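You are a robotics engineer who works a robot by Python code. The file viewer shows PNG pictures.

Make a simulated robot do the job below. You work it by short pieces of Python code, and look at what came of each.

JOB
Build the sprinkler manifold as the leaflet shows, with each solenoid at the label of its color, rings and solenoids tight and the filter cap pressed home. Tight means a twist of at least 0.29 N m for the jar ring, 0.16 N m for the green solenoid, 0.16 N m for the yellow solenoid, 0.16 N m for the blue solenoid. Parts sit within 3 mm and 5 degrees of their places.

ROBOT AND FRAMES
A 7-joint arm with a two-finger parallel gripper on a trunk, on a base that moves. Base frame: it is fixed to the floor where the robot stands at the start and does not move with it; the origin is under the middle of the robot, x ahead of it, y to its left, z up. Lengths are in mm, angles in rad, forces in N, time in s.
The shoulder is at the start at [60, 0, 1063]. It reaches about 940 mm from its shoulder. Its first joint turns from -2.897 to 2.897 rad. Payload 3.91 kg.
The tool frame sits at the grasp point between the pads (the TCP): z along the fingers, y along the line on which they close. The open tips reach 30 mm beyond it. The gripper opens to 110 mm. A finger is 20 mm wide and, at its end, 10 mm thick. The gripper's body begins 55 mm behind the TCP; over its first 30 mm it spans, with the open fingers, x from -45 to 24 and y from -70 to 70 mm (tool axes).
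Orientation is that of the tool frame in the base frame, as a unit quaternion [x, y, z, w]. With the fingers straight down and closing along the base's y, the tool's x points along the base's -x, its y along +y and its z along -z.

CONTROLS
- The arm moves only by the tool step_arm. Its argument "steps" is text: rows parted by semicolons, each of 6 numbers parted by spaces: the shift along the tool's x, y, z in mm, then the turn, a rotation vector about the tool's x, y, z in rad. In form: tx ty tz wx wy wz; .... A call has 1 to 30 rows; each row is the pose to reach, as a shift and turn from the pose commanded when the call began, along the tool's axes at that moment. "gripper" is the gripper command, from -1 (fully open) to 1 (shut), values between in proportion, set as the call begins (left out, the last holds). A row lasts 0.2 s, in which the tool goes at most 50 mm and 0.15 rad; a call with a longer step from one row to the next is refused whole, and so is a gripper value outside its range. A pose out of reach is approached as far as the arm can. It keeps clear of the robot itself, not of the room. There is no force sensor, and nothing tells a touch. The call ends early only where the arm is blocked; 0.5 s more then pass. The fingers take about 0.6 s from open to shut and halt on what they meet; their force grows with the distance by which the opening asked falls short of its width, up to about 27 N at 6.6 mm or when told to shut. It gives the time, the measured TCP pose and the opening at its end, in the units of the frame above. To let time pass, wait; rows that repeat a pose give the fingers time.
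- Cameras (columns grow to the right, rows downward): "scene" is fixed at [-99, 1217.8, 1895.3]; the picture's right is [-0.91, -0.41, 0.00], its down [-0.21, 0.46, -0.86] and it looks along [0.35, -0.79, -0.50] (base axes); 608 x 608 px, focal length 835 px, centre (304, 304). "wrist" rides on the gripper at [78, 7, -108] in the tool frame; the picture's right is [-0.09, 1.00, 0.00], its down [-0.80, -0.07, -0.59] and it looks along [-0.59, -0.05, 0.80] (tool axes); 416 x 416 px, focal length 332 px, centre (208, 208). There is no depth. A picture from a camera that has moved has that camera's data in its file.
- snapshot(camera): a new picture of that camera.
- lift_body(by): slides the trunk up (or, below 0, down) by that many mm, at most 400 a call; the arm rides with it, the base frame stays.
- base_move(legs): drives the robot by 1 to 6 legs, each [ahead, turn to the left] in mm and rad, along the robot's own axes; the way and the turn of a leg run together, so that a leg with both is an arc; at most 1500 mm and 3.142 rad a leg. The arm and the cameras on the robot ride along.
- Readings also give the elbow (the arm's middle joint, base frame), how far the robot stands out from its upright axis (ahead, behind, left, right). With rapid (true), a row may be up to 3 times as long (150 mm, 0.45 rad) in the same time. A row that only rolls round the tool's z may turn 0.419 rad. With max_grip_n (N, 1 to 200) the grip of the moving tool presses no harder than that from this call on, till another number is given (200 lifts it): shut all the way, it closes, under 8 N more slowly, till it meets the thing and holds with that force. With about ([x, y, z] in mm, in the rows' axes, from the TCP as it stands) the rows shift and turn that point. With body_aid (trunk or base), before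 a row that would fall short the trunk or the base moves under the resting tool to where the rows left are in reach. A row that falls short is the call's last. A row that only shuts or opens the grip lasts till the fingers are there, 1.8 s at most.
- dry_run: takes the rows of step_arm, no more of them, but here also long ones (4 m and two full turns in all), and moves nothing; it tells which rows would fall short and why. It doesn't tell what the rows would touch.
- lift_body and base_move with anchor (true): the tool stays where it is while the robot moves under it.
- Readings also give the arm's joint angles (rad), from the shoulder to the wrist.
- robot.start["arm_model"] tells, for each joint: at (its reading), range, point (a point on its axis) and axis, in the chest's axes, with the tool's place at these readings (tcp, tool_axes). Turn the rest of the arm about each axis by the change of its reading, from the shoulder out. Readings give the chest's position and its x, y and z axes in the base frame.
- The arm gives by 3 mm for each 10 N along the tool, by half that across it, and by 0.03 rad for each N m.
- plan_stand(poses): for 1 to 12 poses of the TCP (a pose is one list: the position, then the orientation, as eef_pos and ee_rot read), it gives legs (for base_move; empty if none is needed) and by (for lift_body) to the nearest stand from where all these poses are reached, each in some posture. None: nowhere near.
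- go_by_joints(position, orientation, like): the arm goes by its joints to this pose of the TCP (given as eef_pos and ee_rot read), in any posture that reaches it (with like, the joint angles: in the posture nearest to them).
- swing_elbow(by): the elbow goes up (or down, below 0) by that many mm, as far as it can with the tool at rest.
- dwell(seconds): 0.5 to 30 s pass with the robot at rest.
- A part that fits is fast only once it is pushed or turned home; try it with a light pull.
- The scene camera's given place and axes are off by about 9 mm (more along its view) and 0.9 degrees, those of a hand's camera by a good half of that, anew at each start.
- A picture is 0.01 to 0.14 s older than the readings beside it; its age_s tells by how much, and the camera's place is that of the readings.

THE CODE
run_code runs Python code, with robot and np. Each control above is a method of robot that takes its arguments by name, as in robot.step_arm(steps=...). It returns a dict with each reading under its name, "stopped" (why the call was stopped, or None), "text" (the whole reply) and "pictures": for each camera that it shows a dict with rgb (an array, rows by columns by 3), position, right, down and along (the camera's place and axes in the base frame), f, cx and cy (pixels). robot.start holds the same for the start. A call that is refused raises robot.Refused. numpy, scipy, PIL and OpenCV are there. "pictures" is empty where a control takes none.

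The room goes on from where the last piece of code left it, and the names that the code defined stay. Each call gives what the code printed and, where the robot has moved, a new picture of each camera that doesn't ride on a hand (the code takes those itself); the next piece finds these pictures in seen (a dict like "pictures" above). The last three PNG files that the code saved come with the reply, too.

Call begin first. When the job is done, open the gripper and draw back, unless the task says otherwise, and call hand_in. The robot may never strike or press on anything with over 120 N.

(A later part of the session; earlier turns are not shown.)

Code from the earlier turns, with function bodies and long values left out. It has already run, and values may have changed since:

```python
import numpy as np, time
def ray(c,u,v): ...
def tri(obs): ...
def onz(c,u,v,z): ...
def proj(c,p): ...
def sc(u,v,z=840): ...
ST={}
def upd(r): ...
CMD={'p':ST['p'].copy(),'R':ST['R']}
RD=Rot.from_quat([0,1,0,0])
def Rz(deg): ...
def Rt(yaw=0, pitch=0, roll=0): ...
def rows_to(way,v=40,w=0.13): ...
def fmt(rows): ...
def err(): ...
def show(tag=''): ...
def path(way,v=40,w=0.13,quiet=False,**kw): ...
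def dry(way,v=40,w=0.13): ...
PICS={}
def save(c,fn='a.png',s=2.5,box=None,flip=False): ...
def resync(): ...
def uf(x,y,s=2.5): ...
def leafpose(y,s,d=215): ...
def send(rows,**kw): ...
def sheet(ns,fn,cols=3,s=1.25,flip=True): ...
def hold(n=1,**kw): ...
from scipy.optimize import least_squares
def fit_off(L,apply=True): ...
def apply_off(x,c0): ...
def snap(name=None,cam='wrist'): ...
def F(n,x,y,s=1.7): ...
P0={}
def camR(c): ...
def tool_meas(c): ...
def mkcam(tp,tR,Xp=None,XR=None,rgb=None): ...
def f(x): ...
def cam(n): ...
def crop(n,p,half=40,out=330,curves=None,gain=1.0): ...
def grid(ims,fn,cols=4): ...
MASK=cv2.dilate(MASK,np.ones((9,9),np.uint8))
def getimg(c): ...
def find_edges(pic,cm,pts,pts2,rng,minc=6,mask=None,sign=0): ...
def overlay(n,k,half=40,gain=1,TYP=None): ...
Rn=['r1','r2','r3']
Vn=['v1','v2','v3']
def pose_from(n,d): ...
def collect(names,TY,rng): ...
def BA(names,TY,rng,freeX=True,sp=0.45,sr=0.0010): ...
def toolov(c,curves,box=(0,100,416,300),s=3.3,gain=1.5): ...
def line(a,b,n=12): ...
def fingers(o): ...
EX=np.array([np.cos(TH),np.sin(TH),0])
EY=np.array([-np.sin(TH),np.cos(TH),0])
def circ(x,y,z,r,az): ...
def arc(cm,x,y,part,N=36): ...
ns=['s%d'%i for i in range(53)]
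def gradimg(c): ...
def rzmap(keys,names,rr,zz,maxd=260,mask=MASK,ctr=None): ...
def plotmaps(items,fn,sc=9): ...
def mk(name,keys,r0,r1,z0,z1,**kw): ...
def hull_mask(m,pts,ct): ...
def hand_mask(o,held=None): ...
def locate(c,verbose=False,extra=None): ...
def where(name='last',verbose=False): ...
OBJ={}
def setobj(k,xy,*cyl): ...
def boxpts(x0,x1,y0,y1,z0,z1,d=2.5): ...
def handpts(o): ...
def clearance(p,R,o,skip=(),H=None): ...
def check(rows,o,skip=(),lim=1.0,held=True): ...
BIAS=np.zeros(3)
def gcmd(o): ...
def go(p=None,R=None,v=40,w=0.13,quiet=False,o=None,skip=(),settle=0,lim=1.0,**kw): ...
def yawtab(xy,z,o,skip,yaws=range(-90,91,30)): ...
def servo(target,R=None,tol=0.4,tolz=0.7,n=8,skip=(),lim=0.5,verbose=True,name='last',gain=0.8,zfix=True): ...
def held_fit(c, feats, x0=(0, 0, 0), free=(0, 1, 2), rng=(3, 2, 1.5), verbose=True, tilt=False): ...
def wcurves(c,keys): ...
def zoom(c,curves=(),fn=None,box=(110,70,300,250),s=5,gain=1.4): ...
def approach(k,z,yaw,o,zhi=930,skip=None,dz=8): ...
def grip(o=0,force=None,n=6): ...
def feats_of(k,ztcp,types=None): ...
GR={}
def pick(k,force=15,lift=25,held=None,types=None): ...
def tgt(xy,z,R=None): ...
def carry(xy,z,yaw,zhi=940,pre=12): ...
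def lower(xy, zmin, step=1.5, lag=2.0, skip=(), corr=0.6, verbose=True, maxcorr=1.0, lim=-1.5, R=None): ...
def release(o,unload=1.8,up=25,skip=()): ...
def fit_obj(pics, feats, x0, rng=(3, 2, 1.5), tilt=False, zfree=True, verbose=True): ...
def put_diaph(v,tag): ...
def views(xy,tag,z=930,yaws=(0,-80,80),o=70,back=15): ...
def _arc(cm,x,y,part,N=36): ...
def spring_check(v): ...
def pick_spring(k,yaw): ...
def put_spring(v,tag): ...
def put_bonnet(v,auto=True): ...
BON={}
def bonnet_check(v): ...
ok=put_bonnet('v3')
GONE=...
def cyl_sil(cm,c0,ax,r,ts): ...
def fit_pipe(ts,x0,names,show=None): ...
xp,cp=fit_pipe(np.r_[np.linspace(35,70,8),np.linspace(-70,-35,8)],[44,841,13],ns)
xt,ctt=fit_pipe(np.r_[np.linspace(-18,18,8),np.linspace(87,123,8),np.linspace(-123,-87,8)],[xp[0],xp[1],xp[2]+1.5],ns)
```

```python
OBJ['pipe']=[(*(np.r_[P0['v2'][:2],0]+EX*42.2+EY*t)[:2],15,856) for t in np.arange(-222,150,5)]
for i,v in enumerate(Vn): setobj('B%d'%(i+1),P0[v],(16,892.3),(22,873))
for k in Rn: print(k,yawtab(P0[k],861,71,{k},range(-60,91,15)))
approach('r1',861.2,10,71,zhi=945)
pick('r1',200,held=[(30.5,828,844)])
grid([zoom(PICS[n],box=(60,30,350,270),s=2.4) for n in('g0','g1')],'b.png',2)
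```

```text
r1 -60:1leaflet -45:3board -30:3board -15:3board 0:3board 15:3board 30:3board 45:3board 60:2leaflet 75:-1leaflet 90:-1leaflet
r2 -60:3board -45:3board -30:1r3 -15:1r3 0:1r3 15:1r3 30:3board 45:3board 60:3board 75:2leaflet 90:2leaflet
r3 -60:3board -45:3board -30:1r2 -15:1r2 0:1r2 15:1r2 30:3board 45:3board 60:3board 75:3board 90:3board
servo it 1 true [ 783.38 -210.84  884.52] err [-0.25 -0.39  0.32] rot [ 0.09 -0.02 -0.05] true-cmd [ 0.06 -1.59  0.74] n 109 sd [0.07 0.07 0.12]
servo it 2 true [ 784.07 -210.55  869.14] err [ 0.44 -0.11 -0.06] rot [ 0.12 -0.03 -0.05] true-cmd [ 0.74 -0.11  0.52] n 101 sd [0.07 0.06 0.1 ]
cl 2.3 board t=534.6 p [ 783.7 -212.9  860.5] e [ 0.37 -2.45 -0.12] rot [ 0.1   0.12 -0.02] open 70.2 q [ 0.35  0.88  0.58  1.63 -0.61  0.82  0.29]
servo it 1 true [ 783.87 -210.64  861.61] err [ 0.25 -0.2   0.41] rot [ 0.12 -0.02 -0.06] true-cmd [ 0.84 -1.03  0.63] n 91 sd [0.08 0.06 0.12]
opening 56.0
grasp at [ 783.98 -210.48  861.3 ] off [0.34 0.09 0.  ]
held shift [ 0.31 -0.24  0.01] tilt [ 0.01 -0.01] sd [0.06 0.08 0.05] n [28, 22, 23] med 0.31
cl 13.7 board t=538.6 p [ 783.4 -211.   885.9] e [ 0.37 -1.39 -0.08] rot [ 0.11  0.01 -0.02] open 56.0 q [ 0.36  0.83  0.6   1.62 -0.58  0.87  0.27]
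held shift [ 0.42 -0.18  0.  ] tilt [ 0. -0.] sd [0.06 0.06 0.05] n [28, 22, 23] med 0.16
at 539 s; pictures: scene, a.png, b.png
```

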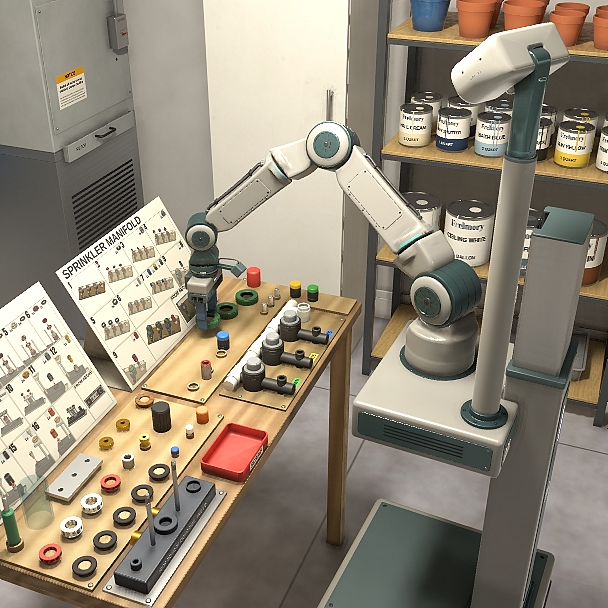

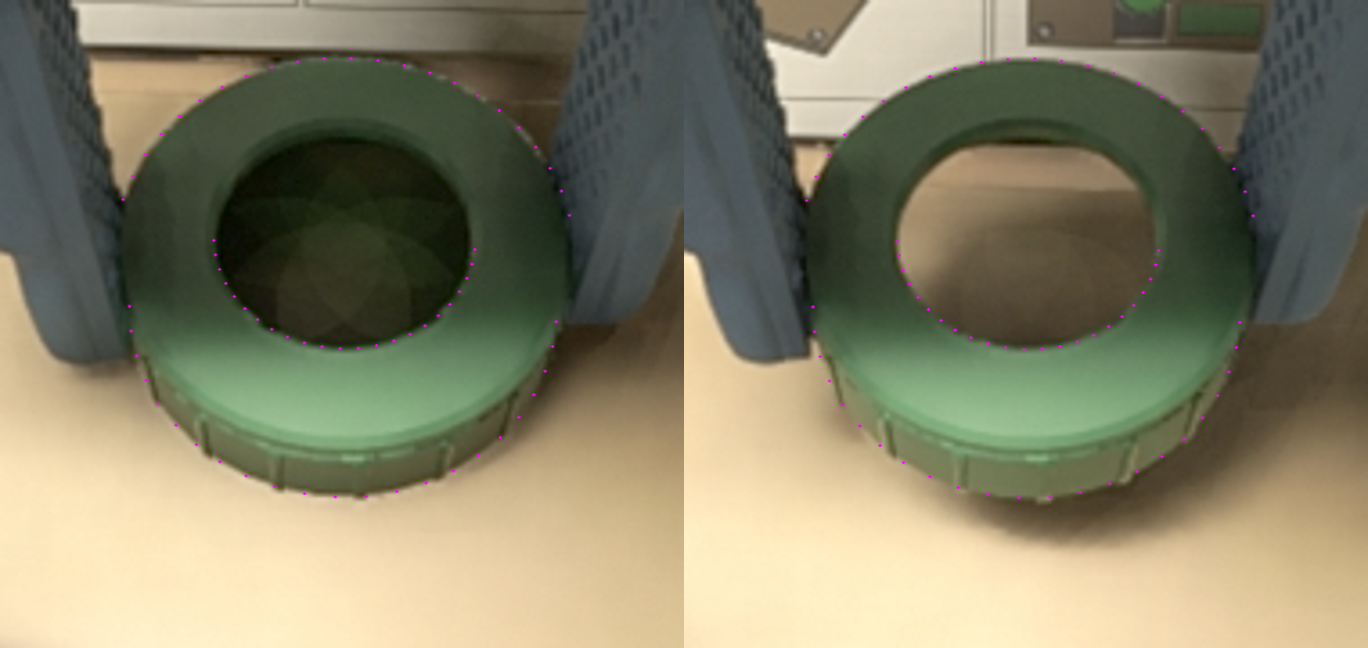

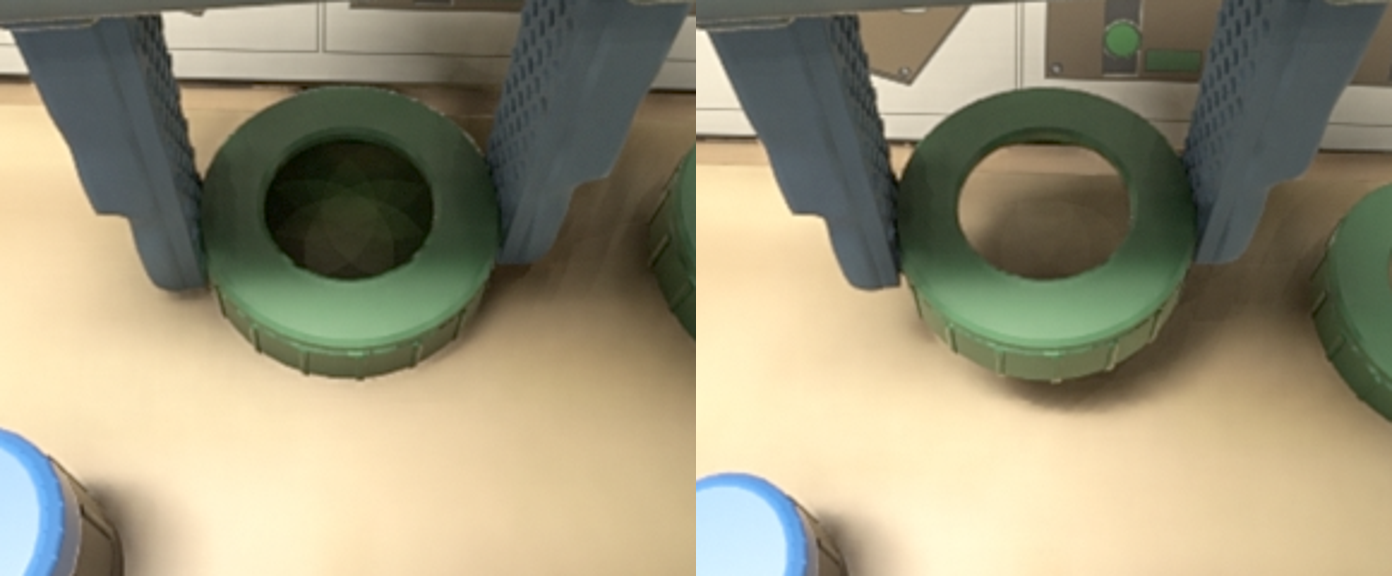

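```python
GR['x']=np.array([0.37,0,0,0,0])
def ringzoom(c,cv=()): return zoom(c,cv,box=(60,20,350,260),s=2.4,gain=1.6)
sk={'v1','D1','S1','B1'}
carry(P0['v1'],928,90,zhi=955,pre=10)
a=ringzoom(PICS['last'])
xy=(P0['v1'][:2]*2+BON['v1'][:2])/3
p,l=lower(xy,916,step=3,lag=2.2,skip=sk)
servo(tgt(xy,915),tol=0.4,tolz=1.2,skip=sk)
p,l=lower(xy,892,step=1.5,lag=2.2,skip=sk)
x,cv=held_fit(PICS['last'],GR['feats'],free=(0,1))
grid([a,ringzoom(PICS['last'],cv)],'a.png',2)
```

```text
servo it 3 true [587.63 -65.95 938.18] err [ 0.26 -0.27  0.18] rot [ 0.31  0.13 -0.32] true-cmd [ 0.39 -1.58 -0.46] n 63 sd [0.14 0.15 0.35]
servo it 4 true [587.6  -65.39 927.22] err [ 0.22  0.28 -0.78] rot [0.12 0.1  0.02] true-cmd [ 0.76 -1.55 -0.77] n 61 sd [0.15 0.17 0.36]
  z 923.65 lag -0.57 xyerr [-0.39  0.17] cmdxy [-0.58  1.63] rot [-0.12  0.08  0.11] o 56.0
  z 920.46 lag -0.76 xyerr [-0.27  0.33] cmdxy [-0.35  1.53] rot [-0.15  0.1   0.13] o 56.0
  z 918.34 lag 0.12 xyerr [-0.21  0.57] cmdxy [-0.19  1.34] rot [-0.16  0.16  0.14] o 56.0
  z 916.00 lag 0.12 xyerr [ 0.37 -0.85] cmdxy [-0.06  1.  ] rot [-0.14  0.13  0.08] o 56.0
servo it 1 true [586.98 -65.26 915.53] err [-0.16  0.36  0.53] rot [-0.15  0.15  0.12] true-cmd [ 0.2  -1.32 -0.31] n 55 sd [0.16 0.19 0.36]
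  z 913.80 lag -0.23 xyerr [-0.27  0.42] cmdxy [-0.26  1.45] rot [-0.19  0.16  0.19] o 56.0
  z 912.68 lag 0.16 xyerr [ 0.57 -0.66] cmdxy [-0.1   1.21] rot [-0.24  0.24  0.18] o 56.0
  z 911.81 lag 0.79 xyerr [0.18 0.27] cmdxy [-0.44  1.6 ] rot [-0.21  0.2   0.13] o 56.0
  z 910.02 lag 0.49 xyerr [-0.88  0.17] cmdxy [-0.55  1.44] rot [-0.23  0.18  0.17] o 56.0
  z 908.16 lag 0.13 xyerr [ 0.66 -0.17] cmdxy [-0.02  1.34] rot [-0.2   0.24  0.18] o 56.0
  z 906.87 lag 0.35 xyerr [-0.57 -0.19] cmdxy [-0.42  1.44] rot [-0.24  0.19  0.14] o 56.0
  z 905.74 lag 0.72 xyerr [-0.2  -0.86] cmdxy [-0.07  1.56] rot [-0.2   0.22  0.13] o 56.0
  z 902.94 lag -0.58 xyerr [0.06 0.77] cmdxy [0.05 2.07] rot [-0.26  0.23  0.17] o 56.0
  z 902.44 lag 0.42 xyerr [0.38 0.39] cmdxy [0.01 1.61] rot [-0.23  0.21  0.17] o 56.0
  z 900.78 lag 0.26 xyerr [-0.3   0.19] cmdxy [-0.21  1.38] rot [-0.15  0.14  0.17] o 56.0
  z 900.16 lag 1.14 xyerr [ 0.1  -0.02] cmdxy [-0.04  1.26] rot [-0.15  0.13  0.16] o 56.1
  z 900.18 lag 2.65 xyerr [ 0.11 -0.04] cmdxy [-0.09  1.28] rot [-0.15  0.12  0.16] o 56.1
held shift [ 0.66 -0.1   0.01] tilt [0. 0.] sd [0.07 0.08 0.05] n [27, 22, 23] med 0.29
at 558 s; pictures: scene, a.png
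```

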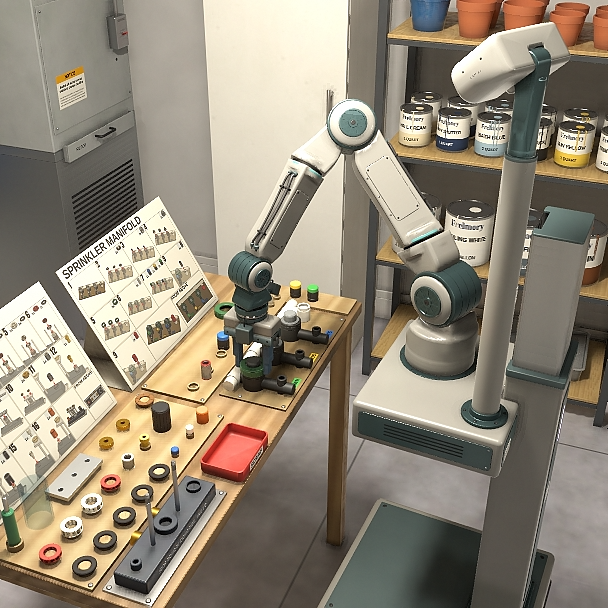

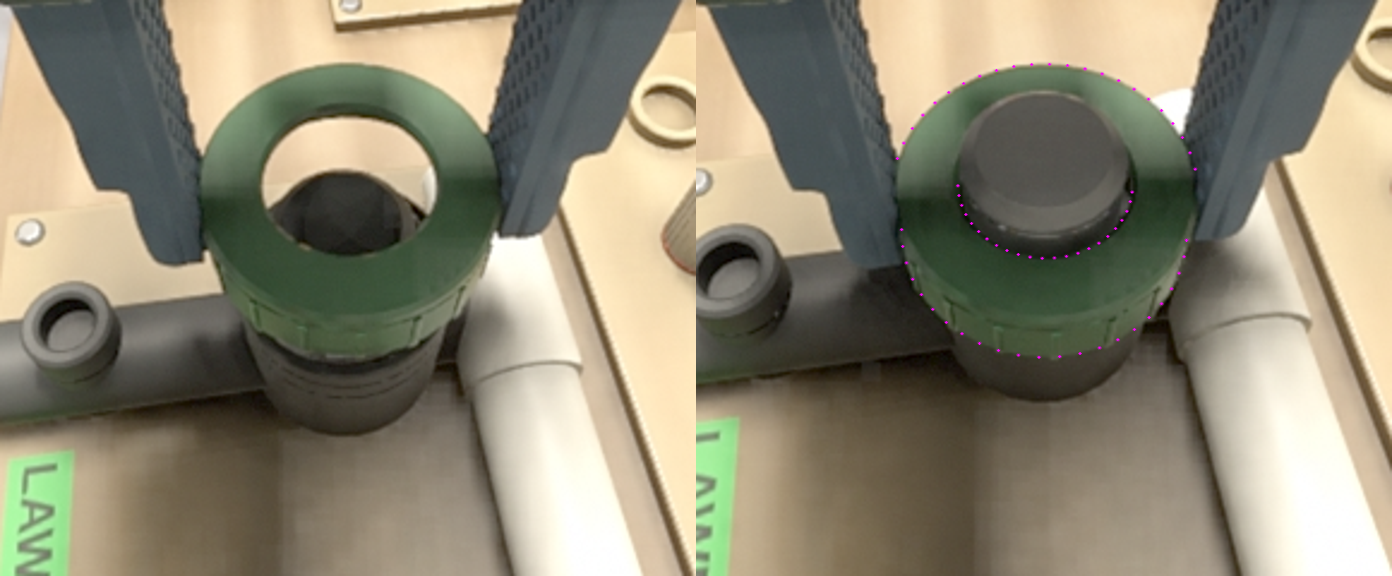

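```python
def yaw_of(R): m=(R*RD.inv()).as_matrix();return np.degrees(np.arctan2(m[1,0],m[0,0]))
TLOG=[]
def screw(xy,total,step=10,pre=2.0,stoplag=0.9,skip=(),force=None,qmax=2.85,verbose=True,dzpred=0.0):
    # turn clockwise about the vertical through xy; keep 'pre' mm of downward preload
    done=0;p,Rm=where();kw={} if force is None else {'max_grip_n':force};y0=yaw_of(Rm);why='total'
    while done<total-1e-6:
        if ST['q'][6]+np.radians(step)>qmax: why='wrist';break
        Rn=Rz(-step)*CMD['R'];t0=tgt(xy,0);t1=tgt(xy,0,Rn)
        d=np.r_[np.clip((t0[:2]-p[:2])*0.3,-0.4,0.4)+(t1-t0)[:2],np.clip((p[2]-pre-CMD['p'][2])*0.5,-0.6,0.6)-dzpred*step]
        c=CMD['p']+d;e=c[:2]-(t1[:2]+CB[:2]);n=np.linalg.norm(e)
        if n>1.5: c[:2]-=e*(1-1.5/n)
        BIAS[:]=np.r_[-CB[:2],p[2]-CMD['p'][2]]
        try: go(c,Rn,w=0.1,quiet=True,settle=1,skip=skip,lim=0,**kw)
        finally: BIAS[:]=0
        kw={};done+=step;p,Rm=where();rv=np.degrees((Rm*CMD['R'].inv()).as_rotvec());TLOG.append((done,p.copy(),rv,ST['open']))
        if verbose: print('  turn %.0f yaw %.1f z %.2f pre %.1f twistlag %.2f'%(done,yaw_of(Rm),p[2],p[2]-CMD['p'][2],rv[2]),'tilt',rv[:2],'xy',p[:2]-tgt(xy,0)[:2],'cmd',CMD['p'][:2]-tgt(xy,0)[:2],'o',ST['open'],'q7 %.2f n %d'%(ST['q'][6],PICS['last']['n']))
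        if rv[2]>stoplag: why='lag';break
    print('stop:',why,'turned',done);return why,done
CB=np.array([-0.4,1.3,0])
GONE|={('vrimN','v1')}
a=ringzoom(PICS['last'])
screw(P0['v1'],120,skip=sk)
x,cv=held_fit(PICS['last'],GR['feats'],free=(0,1))
grid([a,ringzoom(PICS['last'],cv)],'a.png',2)
```

```text
turn 10 yaw 80.1 z 899.85 pre 1.8 twistlag 0.27 tilt [-0.21  0.22] xy [-0.12  0.12] cmd [-0.29  1.33] o 56.1 q7 -0.25 n 51
  turn 20 yaw 69.8 z 899.58 pre 1.6 twistlag -0.07 tilt [-0.22  0.21] xy [-0.18  0.02] cmd [-0.25  1.3 ] o 56.1 q7 -0.10 n 46
  turn 30 yaw 60.0 z 899.44 pre 1.7 twistlag 0.16 tilt [-0.06  0.16] xy [-0.16  0.09] cmd [-0.2   1.29] o 56.1 q7 0.03 n 43
  turn 40 yaw 49.8 z 900.13 pre 2.5 twistlag -0.00 tilt [-0.1   0.21] xy [ 0.15 -0.28] cmd [-0.15  1.26] o 56.1 q7 0.19 n 40
  turn 50 yaw 39.8 z 899.94 pre 2.1 twistlag -0.08 tilt [-0.09  0.29] xy [ 0.2  -0.21] cmd [-0.2   1.34] o 56.1 q7 0.33 n 42
  turn 60 yaw 30.1 z 899.95 pre 2.1 twistlag 0.27 tilt [0.06 0.2 ] xy [ 0.22 -0.23] cmd [-0.26  1.41] o 56.1 q7 0.46 n 55
  turn 70 yaw 19.8 z 899.81 pre 1.9 twistlag -0.01 tilt [0.02 0.2 ] xy [0.35 0.  ] cmd [-0.32  1.48] o 56.1 q7 0.60 n 42
  turn 80 yaw 9.8 z 900.20 pre 2.3 twistlag -0.05 tilt [0.12 0.21] xy [0.3  0.03] cmd [-0.43  1.48] o 56.1 q7 0.74 n 32
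  turn 90 yaw 0.2 z 900.05 pre 2.0 twistlag 0.37 tilt [0.1  0.15] xy [0.15 0.05] cmd [-0.52  1.47] o 56.1 q7 0.88 n 39
  turn 100 yaw -9.8 z 900.11 pre 2.1 twistlag 0.38 tilt [0.16 0.15] xy [0.15 0.03] cmd [-0.56  1.45] o 56.1 q7 1.02 n 58
  turn 110 yaw -19.8 z 899.94 pre 1.9 twistlag 0.39 tilt [0.07 0.18] xy [0.17 0.21] cmd [-0.61  1.44] o 56.1 q7 1.15 n 70
  turn 120 yaw -30.1 z 899.52 pre 1.5 twistlag 0.02 tilt [0.15 0.11] xy [0.16 0.  ] cmd [-0.66  1.38] o 56.1 q7 1.29 n 64
stop: total turned 120
held shift [ 0.83 -0.46  0.01] tilt [-0.    0.01] sd [0.07 0.08 0.05] n [28, 22, 23] med 0.32
at 567 s; pictures: scene, a.png
```

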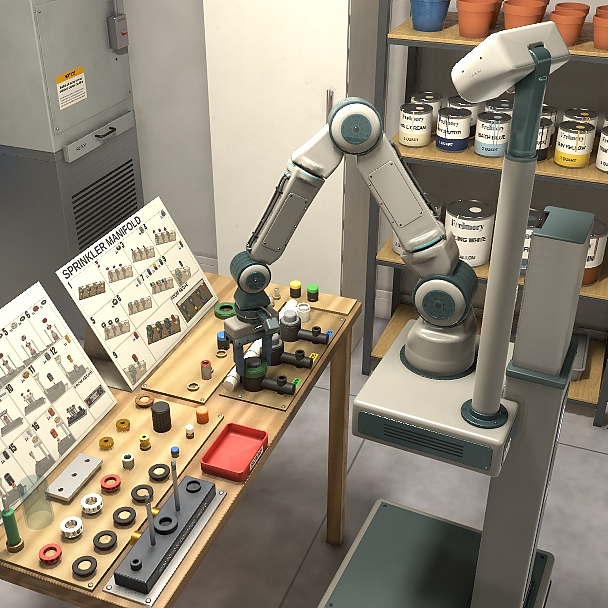

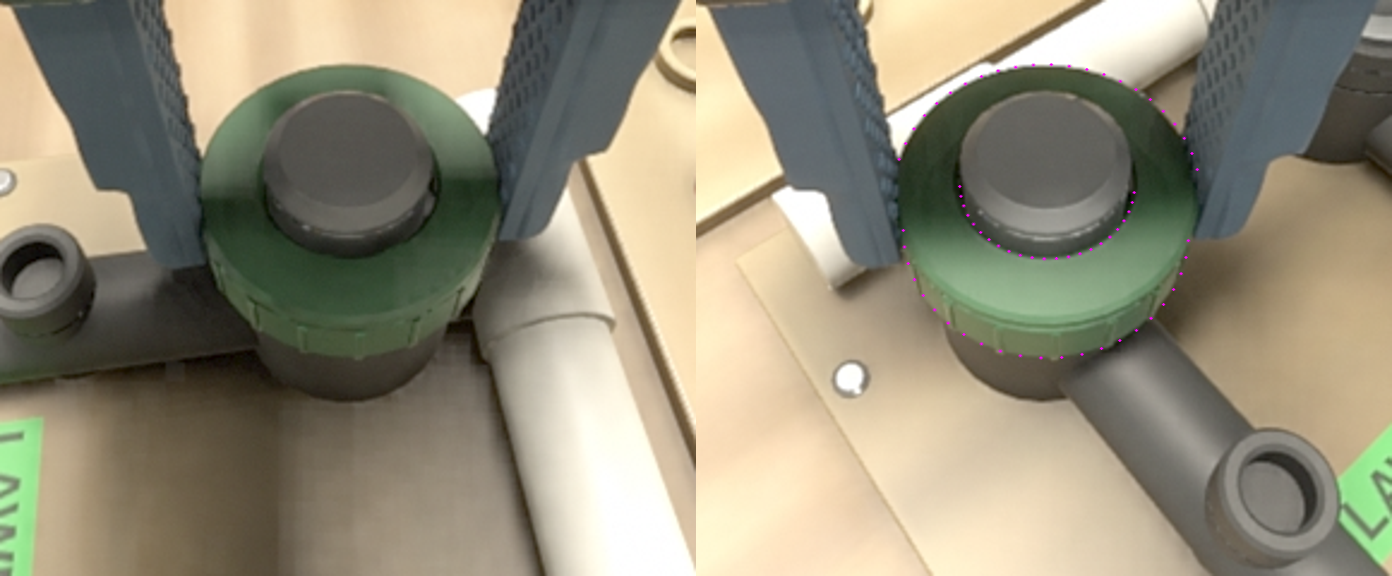

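```python
a=ringzoom(PICS['last'])
screw(P0['v1'],120,skip=sk)
x,cv=held_fit(PICS['last'],GR['feats'],free=(0,1))
grid([a,ringzoom(PICS['last'],cv)],'a.png',2)
```

```text
turn 10 yaw -40.0 z 899.04 pre 1.3 twistlag 0.20 tilt [0.12 0.02] xy [ 0.01 -0.09] cmd [-0.71  1.38] o 56.1 q7 1.43 n 65
  turn 20 yaw -50.0 z 899.51 pre 2.1 twistlag 0.14 tilt [ 0.13 -0.01] xy [0.07 0.  ] cmd [-0.71  1.41] o 56.1 q7 1.58 n 98
  turn 30 yaw -59.9 z 899.42 pre 2.0 twistlag 0.28 tilt [0.18 0.01] xy [ 0.07 -0.04] cmd [-0.73  1.41] o 56.1 q7 1.71 n 62
  turn 40 yaw -70.0 z 899.95 pre 2.5 twistlag 0.13 tilt [0.07 0.01] xy [0.3  0.17] cmd [-0.75  1.42] o 56.1 q7 1.85 n 51
  turn 50 yaw -80.0 z 899.07 pre 1.4 twistlag 0.12 tilt [ 0.18 -0.07] xy [-0.13 -0.39] cmd [-0.84  1.37] o 56.1 q7 1.98 n 34
  turn 60 yaw -89.9 z 899.28 pre 1.9 twistlag 0.30 tilt [ 0.1  -0.02] xy [-0.01 -0.05] cmd [-0.8   1.48] o 56.1 q7 2.12 n 28
  turn 70 yaw -100.2 z 899.53 pre 2.2 twistlag -0.05 tilt [ 0.26 -0.04] xy [0.51 0.13] cmd [-0.8  1.5] o 56.1 q7 2.27 n 7
  turn 80 yaw -110.0 z 899.14 pre 1.7 twistlag 0.10 tilt [ 0.31 -0.14] xy [0.37 0.02] cmd [-0.95  1.46] o 56.1 q7 2.40 n 0
  turn 90 yaw -119.8 z 899.29 pre 2.0 twistlag 0.34 tilt [ 0.25 -0.15] xy [ 0.21 -0.31] cmd [-1.06  1.45] o 56.1 q7 2.53 n 16
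  turn 100 yaw -130.0 z 898.85 pre 1.6 twistlag 0.13 tilt [ 0.17 -0.03] xy [ 0.08 -0.15] cmd [-1.13  1.55] o 56.1 q7 2.67 n 18
  turn 110 yaw -139.9 z 898.98 pre 1.9 twistlag 0.22 tilt [0.13 0.03] xy [-0.02 -0.15] cmd [-1.15  1.59] o 56.1 q7 2.81 n 41
stop: wrist turned 110
held shift [ 0.9  -0.19  0.  ] tilt [-0.    0.01] sd [0.06 0.08 0.05] n [27, 22, 21] med 0.23
at 575 s; pictures: scene, a.png
```

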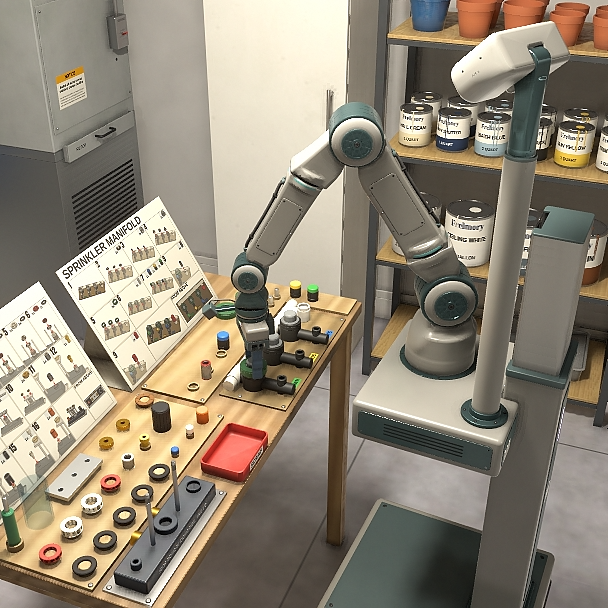

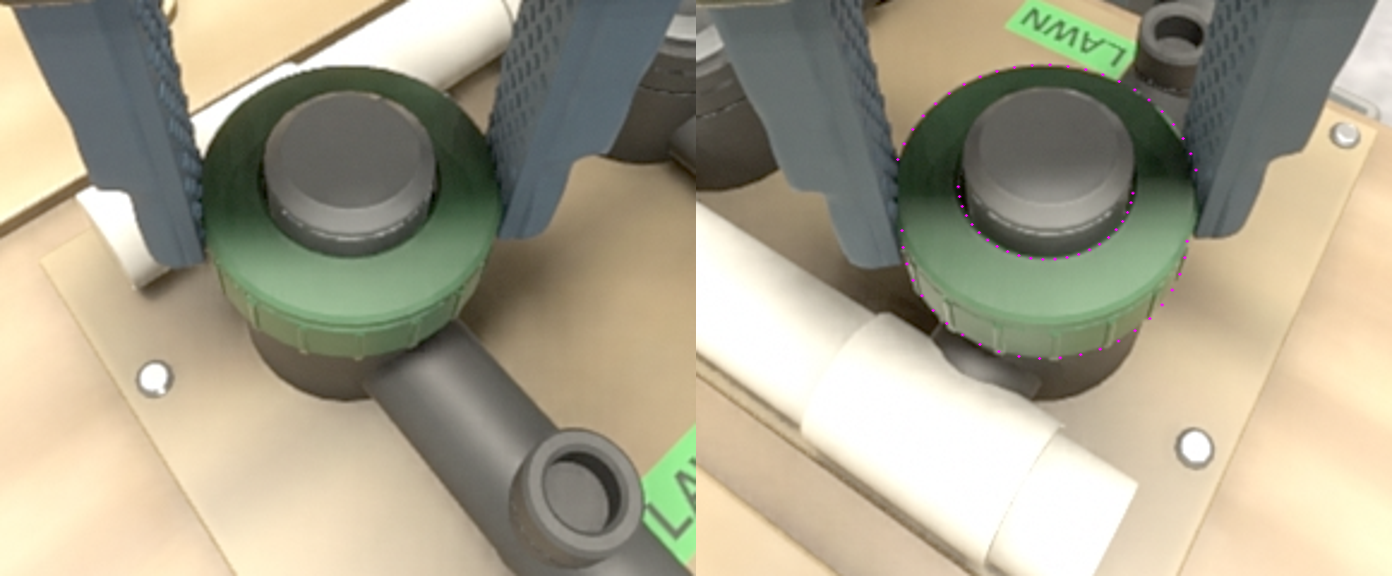

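```python
p0_,_=where()
for i in range(3):
    go(CMD['p']+[0,0,1.5],quiet=True,settle=1,skip=sk);p,_=where();print('cmd %.2f true %.2f'%(CMD['p'][2],p[2]))
x,cv=held_fit(PICS['last'],GR['feats'],free=(0,1))
go(np.r_[CMD['p'][:2],p0_[2]],quiet=True,settle=1,skip=sk);print(where()[0])
```

```text
cmd 898.57 true 898.96
cmd 900.07 true 898.97
cmd 901.57 true 898.98
held shift [ 0.9  -0.18  0.01] tilt [-0.    0.01] sd [0.07 0.09 0.05] n [27, 22, 21] med 0.23
[587.08 -66.48 898.97]
at 577 s; pictures: scene
```

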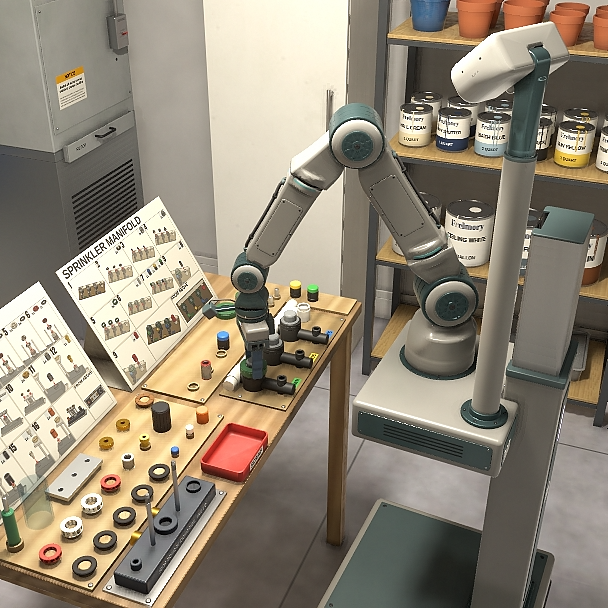

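```python
def turn_to(yaw,p=None,skip=(),lim=1.0,w=0.13):
    # yaw is unwrapped; goes through the short way in pieces, never across +-180
    y=yaw_of(CMD['R']);n=max(1,int(np.ceil(abs(yaw-y)/100)));p=CMD['p'].copy() if p is None else p
    for i in range(1,n+1): go(p,Rt(y+(yaw-y)*i/n),quiet=True,skip=skip,lim=lim,w=w,settle=int(i==n))
def regrip(xy,z,yaw,o,force,skip,held):
    hold(4,gripper=gcmd(o));assert ST['open']>o-2
    turn_to(yaw,np.r_[xy[:2]+CB[:2],z],skip=skip)
    servo(np.r_[xy[:2],z],Rt(yaw),tol=0.45,tolz=0.7,skip=skip)
    grip(0,force,7);p,R=where('g0');GR['x']=np.array([R.inv().apply(np.r_[xy[:2],p[2]]-p)[0],0,0,0,0]);GR['z']=p[2];print('regrip at',p,GR['x'][0])
    CB[:2]=np.clip(CMD['p'][:2]-p[:2],-1.6,1.6)*0.5+np.array([-0.4,1.3])*0.5
setobj('R1',P0['v1'],(29.5,882));sk={'v1','D1','S1','B1','R1'}
regrip(P0['v1'],899,165,72,200,sk,None)
a=ringzoom(PICS['g0'])
screw(P0['v1'],300,skip=sk,pre=1.0)
grid([a,ringzoom(PICS['last'])],'a.png',2)
```

```text
servo it 1 true [587.67 -66.33 899.  ] err [ 0.3  -0.28  0.  ] rot [-0.15 -0.04 -0.01] true-cmd [ 1.12 -2.12  0.12] n 33 sd [0.24 0.11 0.26]
opening 55.7
regrip at [586.78 -66.36 899.07] 0.4945388337788823
  turn 10 yaw 155.1 z 899.19 pre 0.7 twistlag 0.33 tilt [-0.09 -0.05] xy [0.18 0.09] cmd [-0.33  1.68] o 55.7 q7 -1.40 n 32
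  turn 20 yaw 144.9 z 898.94 pre 0.6 twistlag 0.11 tilt [-0.14 -0.09] xy [-0.4   0.04] cmd [-0.38  1.65] o 55.7 q7 -1.24 n 20
  turn 30 yaw 134.9 z 899.10 pre 1.0 twistlag 0.06 tilt [-0.1  -0.11] xy [-0.24 -0.02] cmd [-0.26  1.64] o 55.7 q7 -1.10 n 24
  turn 40 yaw 125.0 z 898.81 pre 0.7 twistlag 0.20 tilt [-0.18  0.02] xy [-0.15  0.18] cmd [-0.19  1.65] o 55.7 q7 -0.94 n 28
  turn 50 yaw 115.0 z 899.11 pre 1.1 twistlag 0.16 tilt [-0.13 -0.03] xy [-0.11  0.15] cmd [-0.14  1.6 ] o 55.7 q7 -0.80 n 30
  turn 60 yaw 104.9 z 898.94 pre 0.9 twistlag 0.05 tilt [-0.08 -0.04] xy [-0.26  0.09] cmd [-0.11  1.55] o 55.7 q7 -0.65 n 42
  turn 70 yaw 94.9 z 899.01 pre 1.0 twistlag 0.11 tilt [-0.03 -0.03] xy [-0.01  0.06] cmd [-0.04  1.52] o 55.7 q7 -0.52 n 52
  turn 80 yaw 84.8 z 898.57 pre 0.6 twistlag -0.03 tilt [ 0.07 -0.01] xy [-0.11  0.02] cmd [-0.03  1.51] o 55.7 q7 -0.37 n 53
  turn 90 yaw 74.8 z 898.31 pre 0.5 twistlag 0.02 tilt [ 0.11 -0.07] xy [-0.18  0.12] cmd [0.  1.5] o 55.7 q7 -0.23 n 47
  turn 100 yaw 64.8 z 898.03 pre 0.5 twistlag 0.00 tilt [ 0.09 -0.09] xy [-0.23  0.22] cmd [0.06 1.46] o 55.7 q7 -0.09 n 45
  turn 110 yaw 54.8 z 898.02 pre 0.7 twistlag -0.05 tilt [-0.02 -0.2 ] xy [-0.03  0.26] cmd [0.12 1.4 ] o 55.7 q7 0.07 n 39
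  turn 120 yaw 45.0 z 897.93 pre 0.8 twistlag 0.14 tilt [-0.03 -0.21] xy [-0.12  0.29] cmd [0.13 1.32] o 55.7 q7 0.20 n 40
  turn 130 yaw 35.0 z 898.46 pre 1.4 twistlag 0.19 tilt [-0.04 -0.19] xy [ 0.2  -0.06] cmd [0.17 1.23] o 55.7 q7 0.34 n 50
  turn 140 yaw 24.8 z 898.97 pre 1.7 twistlag -0.01 tilt [-0.05 -0.19] xy [0.12 0.25] cmd [0.11 1.25] o 55.7 q7 0.48 n 53
  turn 150 yaw 14.8 z 898.54 pre 0.9 twistlag 0.01 tilt [-0.05 -0.16] xy [0.4  0.03] cmd [0.07 1.18] o 55.7 q7 0.61 n 33
  turn 160 yaw 4.9 z 898.58 pre 1.0 twistlag 0.04 tilt [-0.12 -0.19] xy [0.41 0.08] cmd [-0.05  1.17] o 55.7 q7 0.75 n 32
  turn 170 yaw -5.0 z 898.42 pre 0.8 twistlag 0.16 tilt [-0.18 -0.18] xy [ 0.35 -0.07] cmd [-0.17  1.14] o 55.7 q7 0.89 n 42
  turn 180 yaw -15.0 z 898.61 pre 1.1 twistlag 0.18 tilt [-0.23 -0.15] xy [0.33 0.13] cmd [-0.27  1.16] o 55.7 q7 1.04 n 62
  turn 190 yaw -24.9 z 898.47 pre 0.9 twistlag 0.27 tilt [-0.3  -0.01] xy [0.43 0.34] cmd [-0.37  1.12] o 55.7 q7 1.18 n 68
  turn 200 yaw -35.2 z 898.28 pre 0.8 twistlag -0.03 tilt [-0.26  0.03] xy [ 0.44 -0.07] cmd [-0.5   1.02] o 55.7 q7 1.32 n 59
  turn 210 yaw -45.2 z 897.93 pre 0.5 twistlag 0.02 tilt [-0.29  0.08] xy [0.27 0.04] cmd [-0.63  1.04] o 55.7 q7 1.45 n 81
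  turn 220 yaw -55.0 z 897.98 pre 0.8 twistlag 0.17 tilt [-0.27  0.06] xy [ 0.18 -0.05] cmd [-0.71  1.03] o 55.7 q7 1.58 n 93
  turn 230 yaw -64.9 z 897.47 pre 0.4 twistlag 0.23 tilt [-0.35  0.16] xy [ 0.25 -0.41] cmd [-0.77  1.05] o 55.7 q7 1.72 n 55
  turn 240 yaw -75.0 z 897.17 pre 0.4 twistlag 0.14 tilt [-0.27  0.11] xy [-0.06 -0.72] cmd [-0.84  1.17] o 55.7 q7 1.85 n 47
  turn 250 yaw -85.1 z 897.75 pre 1.3 twistlag 0.04 tilt [-0.32  0.1 ] xy [ 0.01 -0.1 ] cmd [-0.83  1.39] o 55.7 q7 1.99 n 30
  turn 260 yaw -94.9 z 897.88 pre 1.3 twistlag 0.26 tilt [-0.39  0.07] xy [0.1  0.28] cmd [-0.83  1.41] o 55.7 q7 2.13 n 22
  turn 270 yaw -104.8 z 896.92 pre 0.2 twistlag 0.38 tilt [-0.24 -0.02] xy [-0.62 -0.31] cmd [-0.86  1.33] o 55.7 q7 2.26 n 0
  turn 280 yaw -115.2 z 897.54 pre 1.2 twistlag -0.03 tilt [-0.43  0.04] xy [-0.05 -0.06] cmd [-0.67  1.42] o 55.7 q7 2.43 n 12
  turn 290 yaw -125.0 z 897.50 pre 1.1 twistlag 0.17 tilt [-0.37  0.1 ] xy [ 0.01 -0.14] cmd [-0.66  1.44] o 55.7 q7 2.56 n 15
  turn 300 yaw -135.0 z 897.35 pre 0.9 twistlag 0.22 tilt [-0.21  0.21] xy [-0.08 -0.32] cmd [-0.66  1.48] o 55.7 q7 2.69 n 31
stop: total turned 300
at 610 s; pictures: scene, a.png
```

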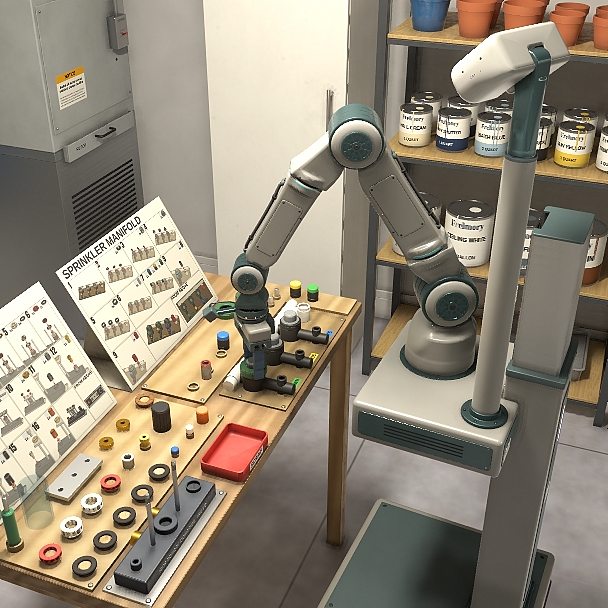

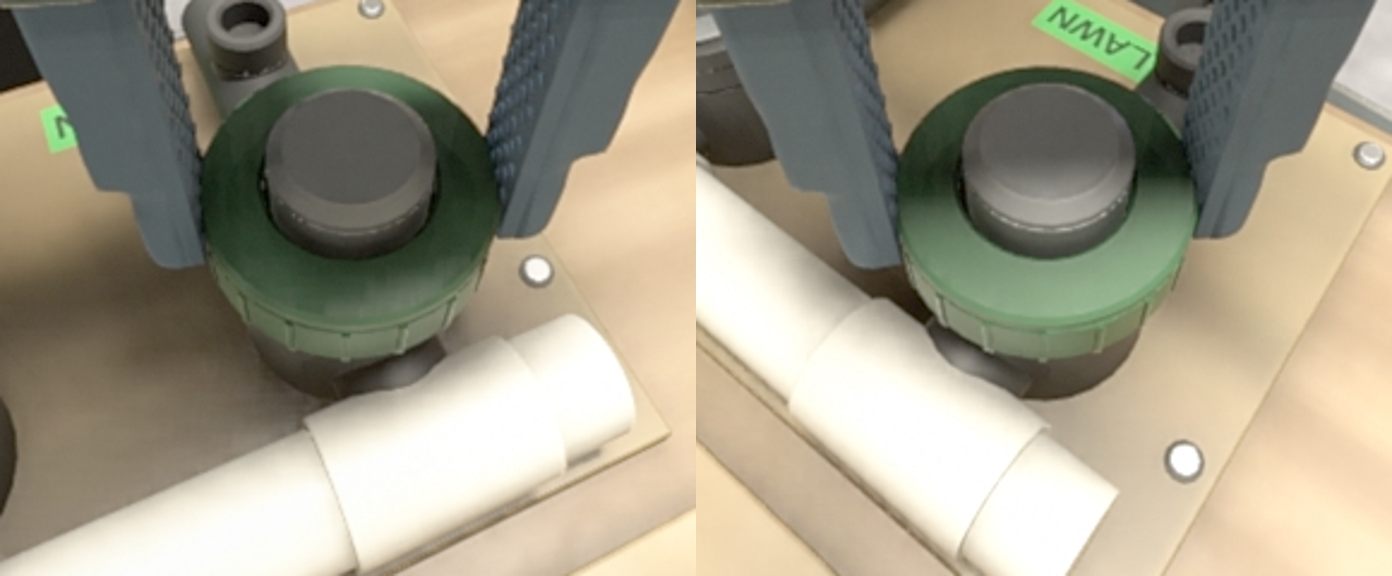

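```python
regrip(P0['v1'],897.3,165,72,200,sk,None)
a=ringzoom(PICS['g0'])
screw(P0['v1'],300,skip=sk,pre=1.0,stoplag=0.7)
grid([a,ringzoom(PICS['last'])],'a.png',2)
```

```text
servo it 1 true [587.4  -65.6  897.38] err [0.03 0.44 0.08] rot [-0.26  0.14 -0.08] true-cmd [ 0.55 -1.57 -0.04] n 34 sd [0.23 0.1  0.25]
opening 55.8
regrip at [587.6  -66.61 897.35] -0.36411512968271326
  turn 10 yaw 154.9 z 897.04 pre 0.2 twistlag 0.11 tilt [-0.25 -0.24] xy [-0.18  0.25] cmd [-0.83  2.24] o 55.8 q7 -1.38 n 25
  turn 20 yaw 145.1 z 897.13 pre 0.7 twistlag 0.24 tilt [-0.23 -0.18] xy [-0.41  0.2 ] cmd [-0.78  2.16] o 55.8 q7 -1.23 n 19
  turn 30 yaw 135.1 z 897.07 pre 0.8 twistlag 0.25 tilt [-0.25 -0.05] xy [-0.2   0.14] cmd [-0.66  2.1 ] o 55.8 q7 -1.09 n 24
  turn 40 yaw 125.0 z 896.79 pre 0.6 twistlag 0.21 tilt [-0.38  0.06] xy [-0.18  0.21] cmd [-0.59  2.06] o 55.8 q7 -0.94 n 26
  turn 50 yaw 114.8 z 896.62 pre 0.6 twistlag -0.02 tilt [-0.26  0.03] xy [-0.33  0.32] cmd [-0.54  2.  ] o 55.8 q7 -0.79 n 30
  turn 60 yaw 104.9 z 896.84 pre 1.0 twistlag 0.07 tilt [-0.24  0.03] xy [-0.2   0.27] cmd [-0.44  1.9 ] o 55.8 q7 -0.65 n 36
  turn 70 yaw 95.1 z 896.73 pre 0.9 twistlag 0.27 tilt [-0.21  0.14] xy [0.08 0.11] cmd [-0.38  1.82] o 55.8 q7 -0.50 n 52
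  turn 80 yaw 84.7 z 896.57 pre 0.8 twistlag -0.08 tilt [-0.2  0.2] xy [0.07 0.36] cmd [-0.41  1.79] o 55.8 q7 -0.36 n 51
  turn 90 yaw 74.7 z 896.17 pre 0.5 twistlag -0.09 tilt [0.01 0.32] xy [0.   0.27] cmd [-0.43  1.68] o 55.8 q7 -0.22 n 48
  turn 100 yaw 64.8 z 895.35 pre -0.1 twistlag -0.08 tilt [0.08 0.41] xy [-0.08  0.64] cmd [-0.43  1.6 ] o 55.8 q7 -0.08 n 40
  turn 110 yaw 54.8 z 896.54 pre 1.6 twistlag -0.00 tilt [0.12 0.33] xy [ 0.3  -0.14] cmd [-0.41  1.4 ] o 55.8 q7 0.05 n 40
  turn 120 yaw 44.7 z 895.86 pre 0.6 twistlag -0.10 tilt [0.2  0.21] xy [0.19 0.34] cmd [-0.5   1.45] o 55.8 q7 0.19 n 41
  turn 130 yaw 34.9 z 896.16 pre 1.1 twistlag 0.08 tilt [0.24 0.36] xy [ 0.61 -0.23] cmd [-0.56  1.34] o 55.8 q7 0.33 n 49
  turn 140 yaw 24.9 z 896.51 pre 1.4 twistlag 0.07 tilt [0.17 0.28] xy [0.44 0.16] cmd [-0.74  1.41] o 55.8 q7 0.48 n 57
  turn 150 yaw 14.8 z 896.43 pre 1.1 twistlag -0.03 tilt [0.27 0.18] xy [0.65 0.09] cmd [-0.87  1.36] o 55.8 q7 0.62 n 35
  turn 160 yaw 4.7 z 896.06 pre 0.7 twistlag -0.10 tilt [0.39 0.16] xy [ 0.74 -0.07] cmd [-1.07  1.34] o 55.8 q7 0.75 n 35
  turn 170 yaw -5.4 z 895.94 pre 0.7 twistlag -0.24 tilt [ 0.56 -0.01] xy [ 0.59 -0.57] cmd [-1.29  1.36] o 55.8 q7 0.89 n 46
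  turn 180 yaw -15.1 z 895.96 pre 0.9 twistlag 0.03 tilt [ 0.49 -0.03] xy [ 0.52 -0.35] cmd [-1.47  1.53] o 55.8 q7 1.02 n 64
  turn 190 yaw -25.2 z 896.21 pre 1.2 twistlag -0.08 tilt [ 0.49 -0.16] xy [ 0.45 -0.1 ] cmd [-1.62  1.63] o 55.8 q7 1.16 n 68
  turn 200 yaw -35.4 z 895.60 pre 0.5 twistlag -0.19 tilt [ 0.5  -0.35] xy [ 0.23 -0.45] cmd [-1.76  1.66] o 55.8 q7 1.29 n 61
  turn 210 yaw -45.1 z 895.32 pre 0.5 twistlag 0.09 tilt [ 0.47 -0.47] xy [ 0.13 -0.63] cmd [-1.83  1.8 ] o 55.8 q7 1.43 n 76
  turn 220 yaw -55.2 z 895.16 pre 0.6 twistlag -0.05 tilt [ 0.38 -0.54] xy [ 0.08 -0.65] cmd [-1.87  1.99] o 55.8 q7 1.60 n 89
  turn 230 yaw -65.4 z 895.35 pre 1.0 twistlag -0.27 tilt [ 0.25 -0.69] xy [-0.03 -0.69] cmd [-1.88  2.18] o 55.8 q7 1.74 n 55
  turn 240 yaw -75.1 z 895.26 pre 0.9 twistlag 0.03 tilt [ 0.18 -0.69] xy [-0.18 -0.73] cmd [-1.79  2.33] o 55.8 q7 1.87 n 45
  turn 250 yaw -85.0 z 895.24 pre 0.9 twistlag 0.14 tilt [-0.   -0.76] xy [-0.51 -0.33] cmd [-1.67  2.48] o 55.8 q7 2.01 n 28
  turn 260 yaw -95.2 z 895.60 pre 1.3 twistlag -0.02 tilt [-0.16 -0.69] xy [-0.14 -0.09] cmd [-1.51  2.58] o 55.8 q7 2.15 n 19
  turn 270 yaw -105.3 z 894.90 pre 0.5 twistlag -0.15 tilt [-0.2  -0.69] xy [-0.33  0.09] cmd [-1.47  2.6 ] o 55.8 q7 2.28 n 0
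  turn 280 yaw -115.1 z 894.89 pre 0.7 twistlag 0.03 tilt [-0.38 -0.53] xy [-0.25 -0.6 ] cmd [-1.37  2.58] o 55.8 q7 2.42 n 12
  turn 290 yaw -125.3 z 895.13 pre 1.1 twistlag -0.13 tilt [-0.46 -0.62] xy [-0.41 -0.53] cmd [-1.3   2.76] o 55.8 q7 2.56 n 19
  turn 300 yaw -134.9 z 894.70 pre 0.6 twistlag 0.24 tilt [-0.62 -0.55] xy [-0.67 -0.59] cmd [-1.14  2.84] o 55.8 q7 2.69 n 29
stop: total turned 300
at 642 s; pictures: scene, a.png
```

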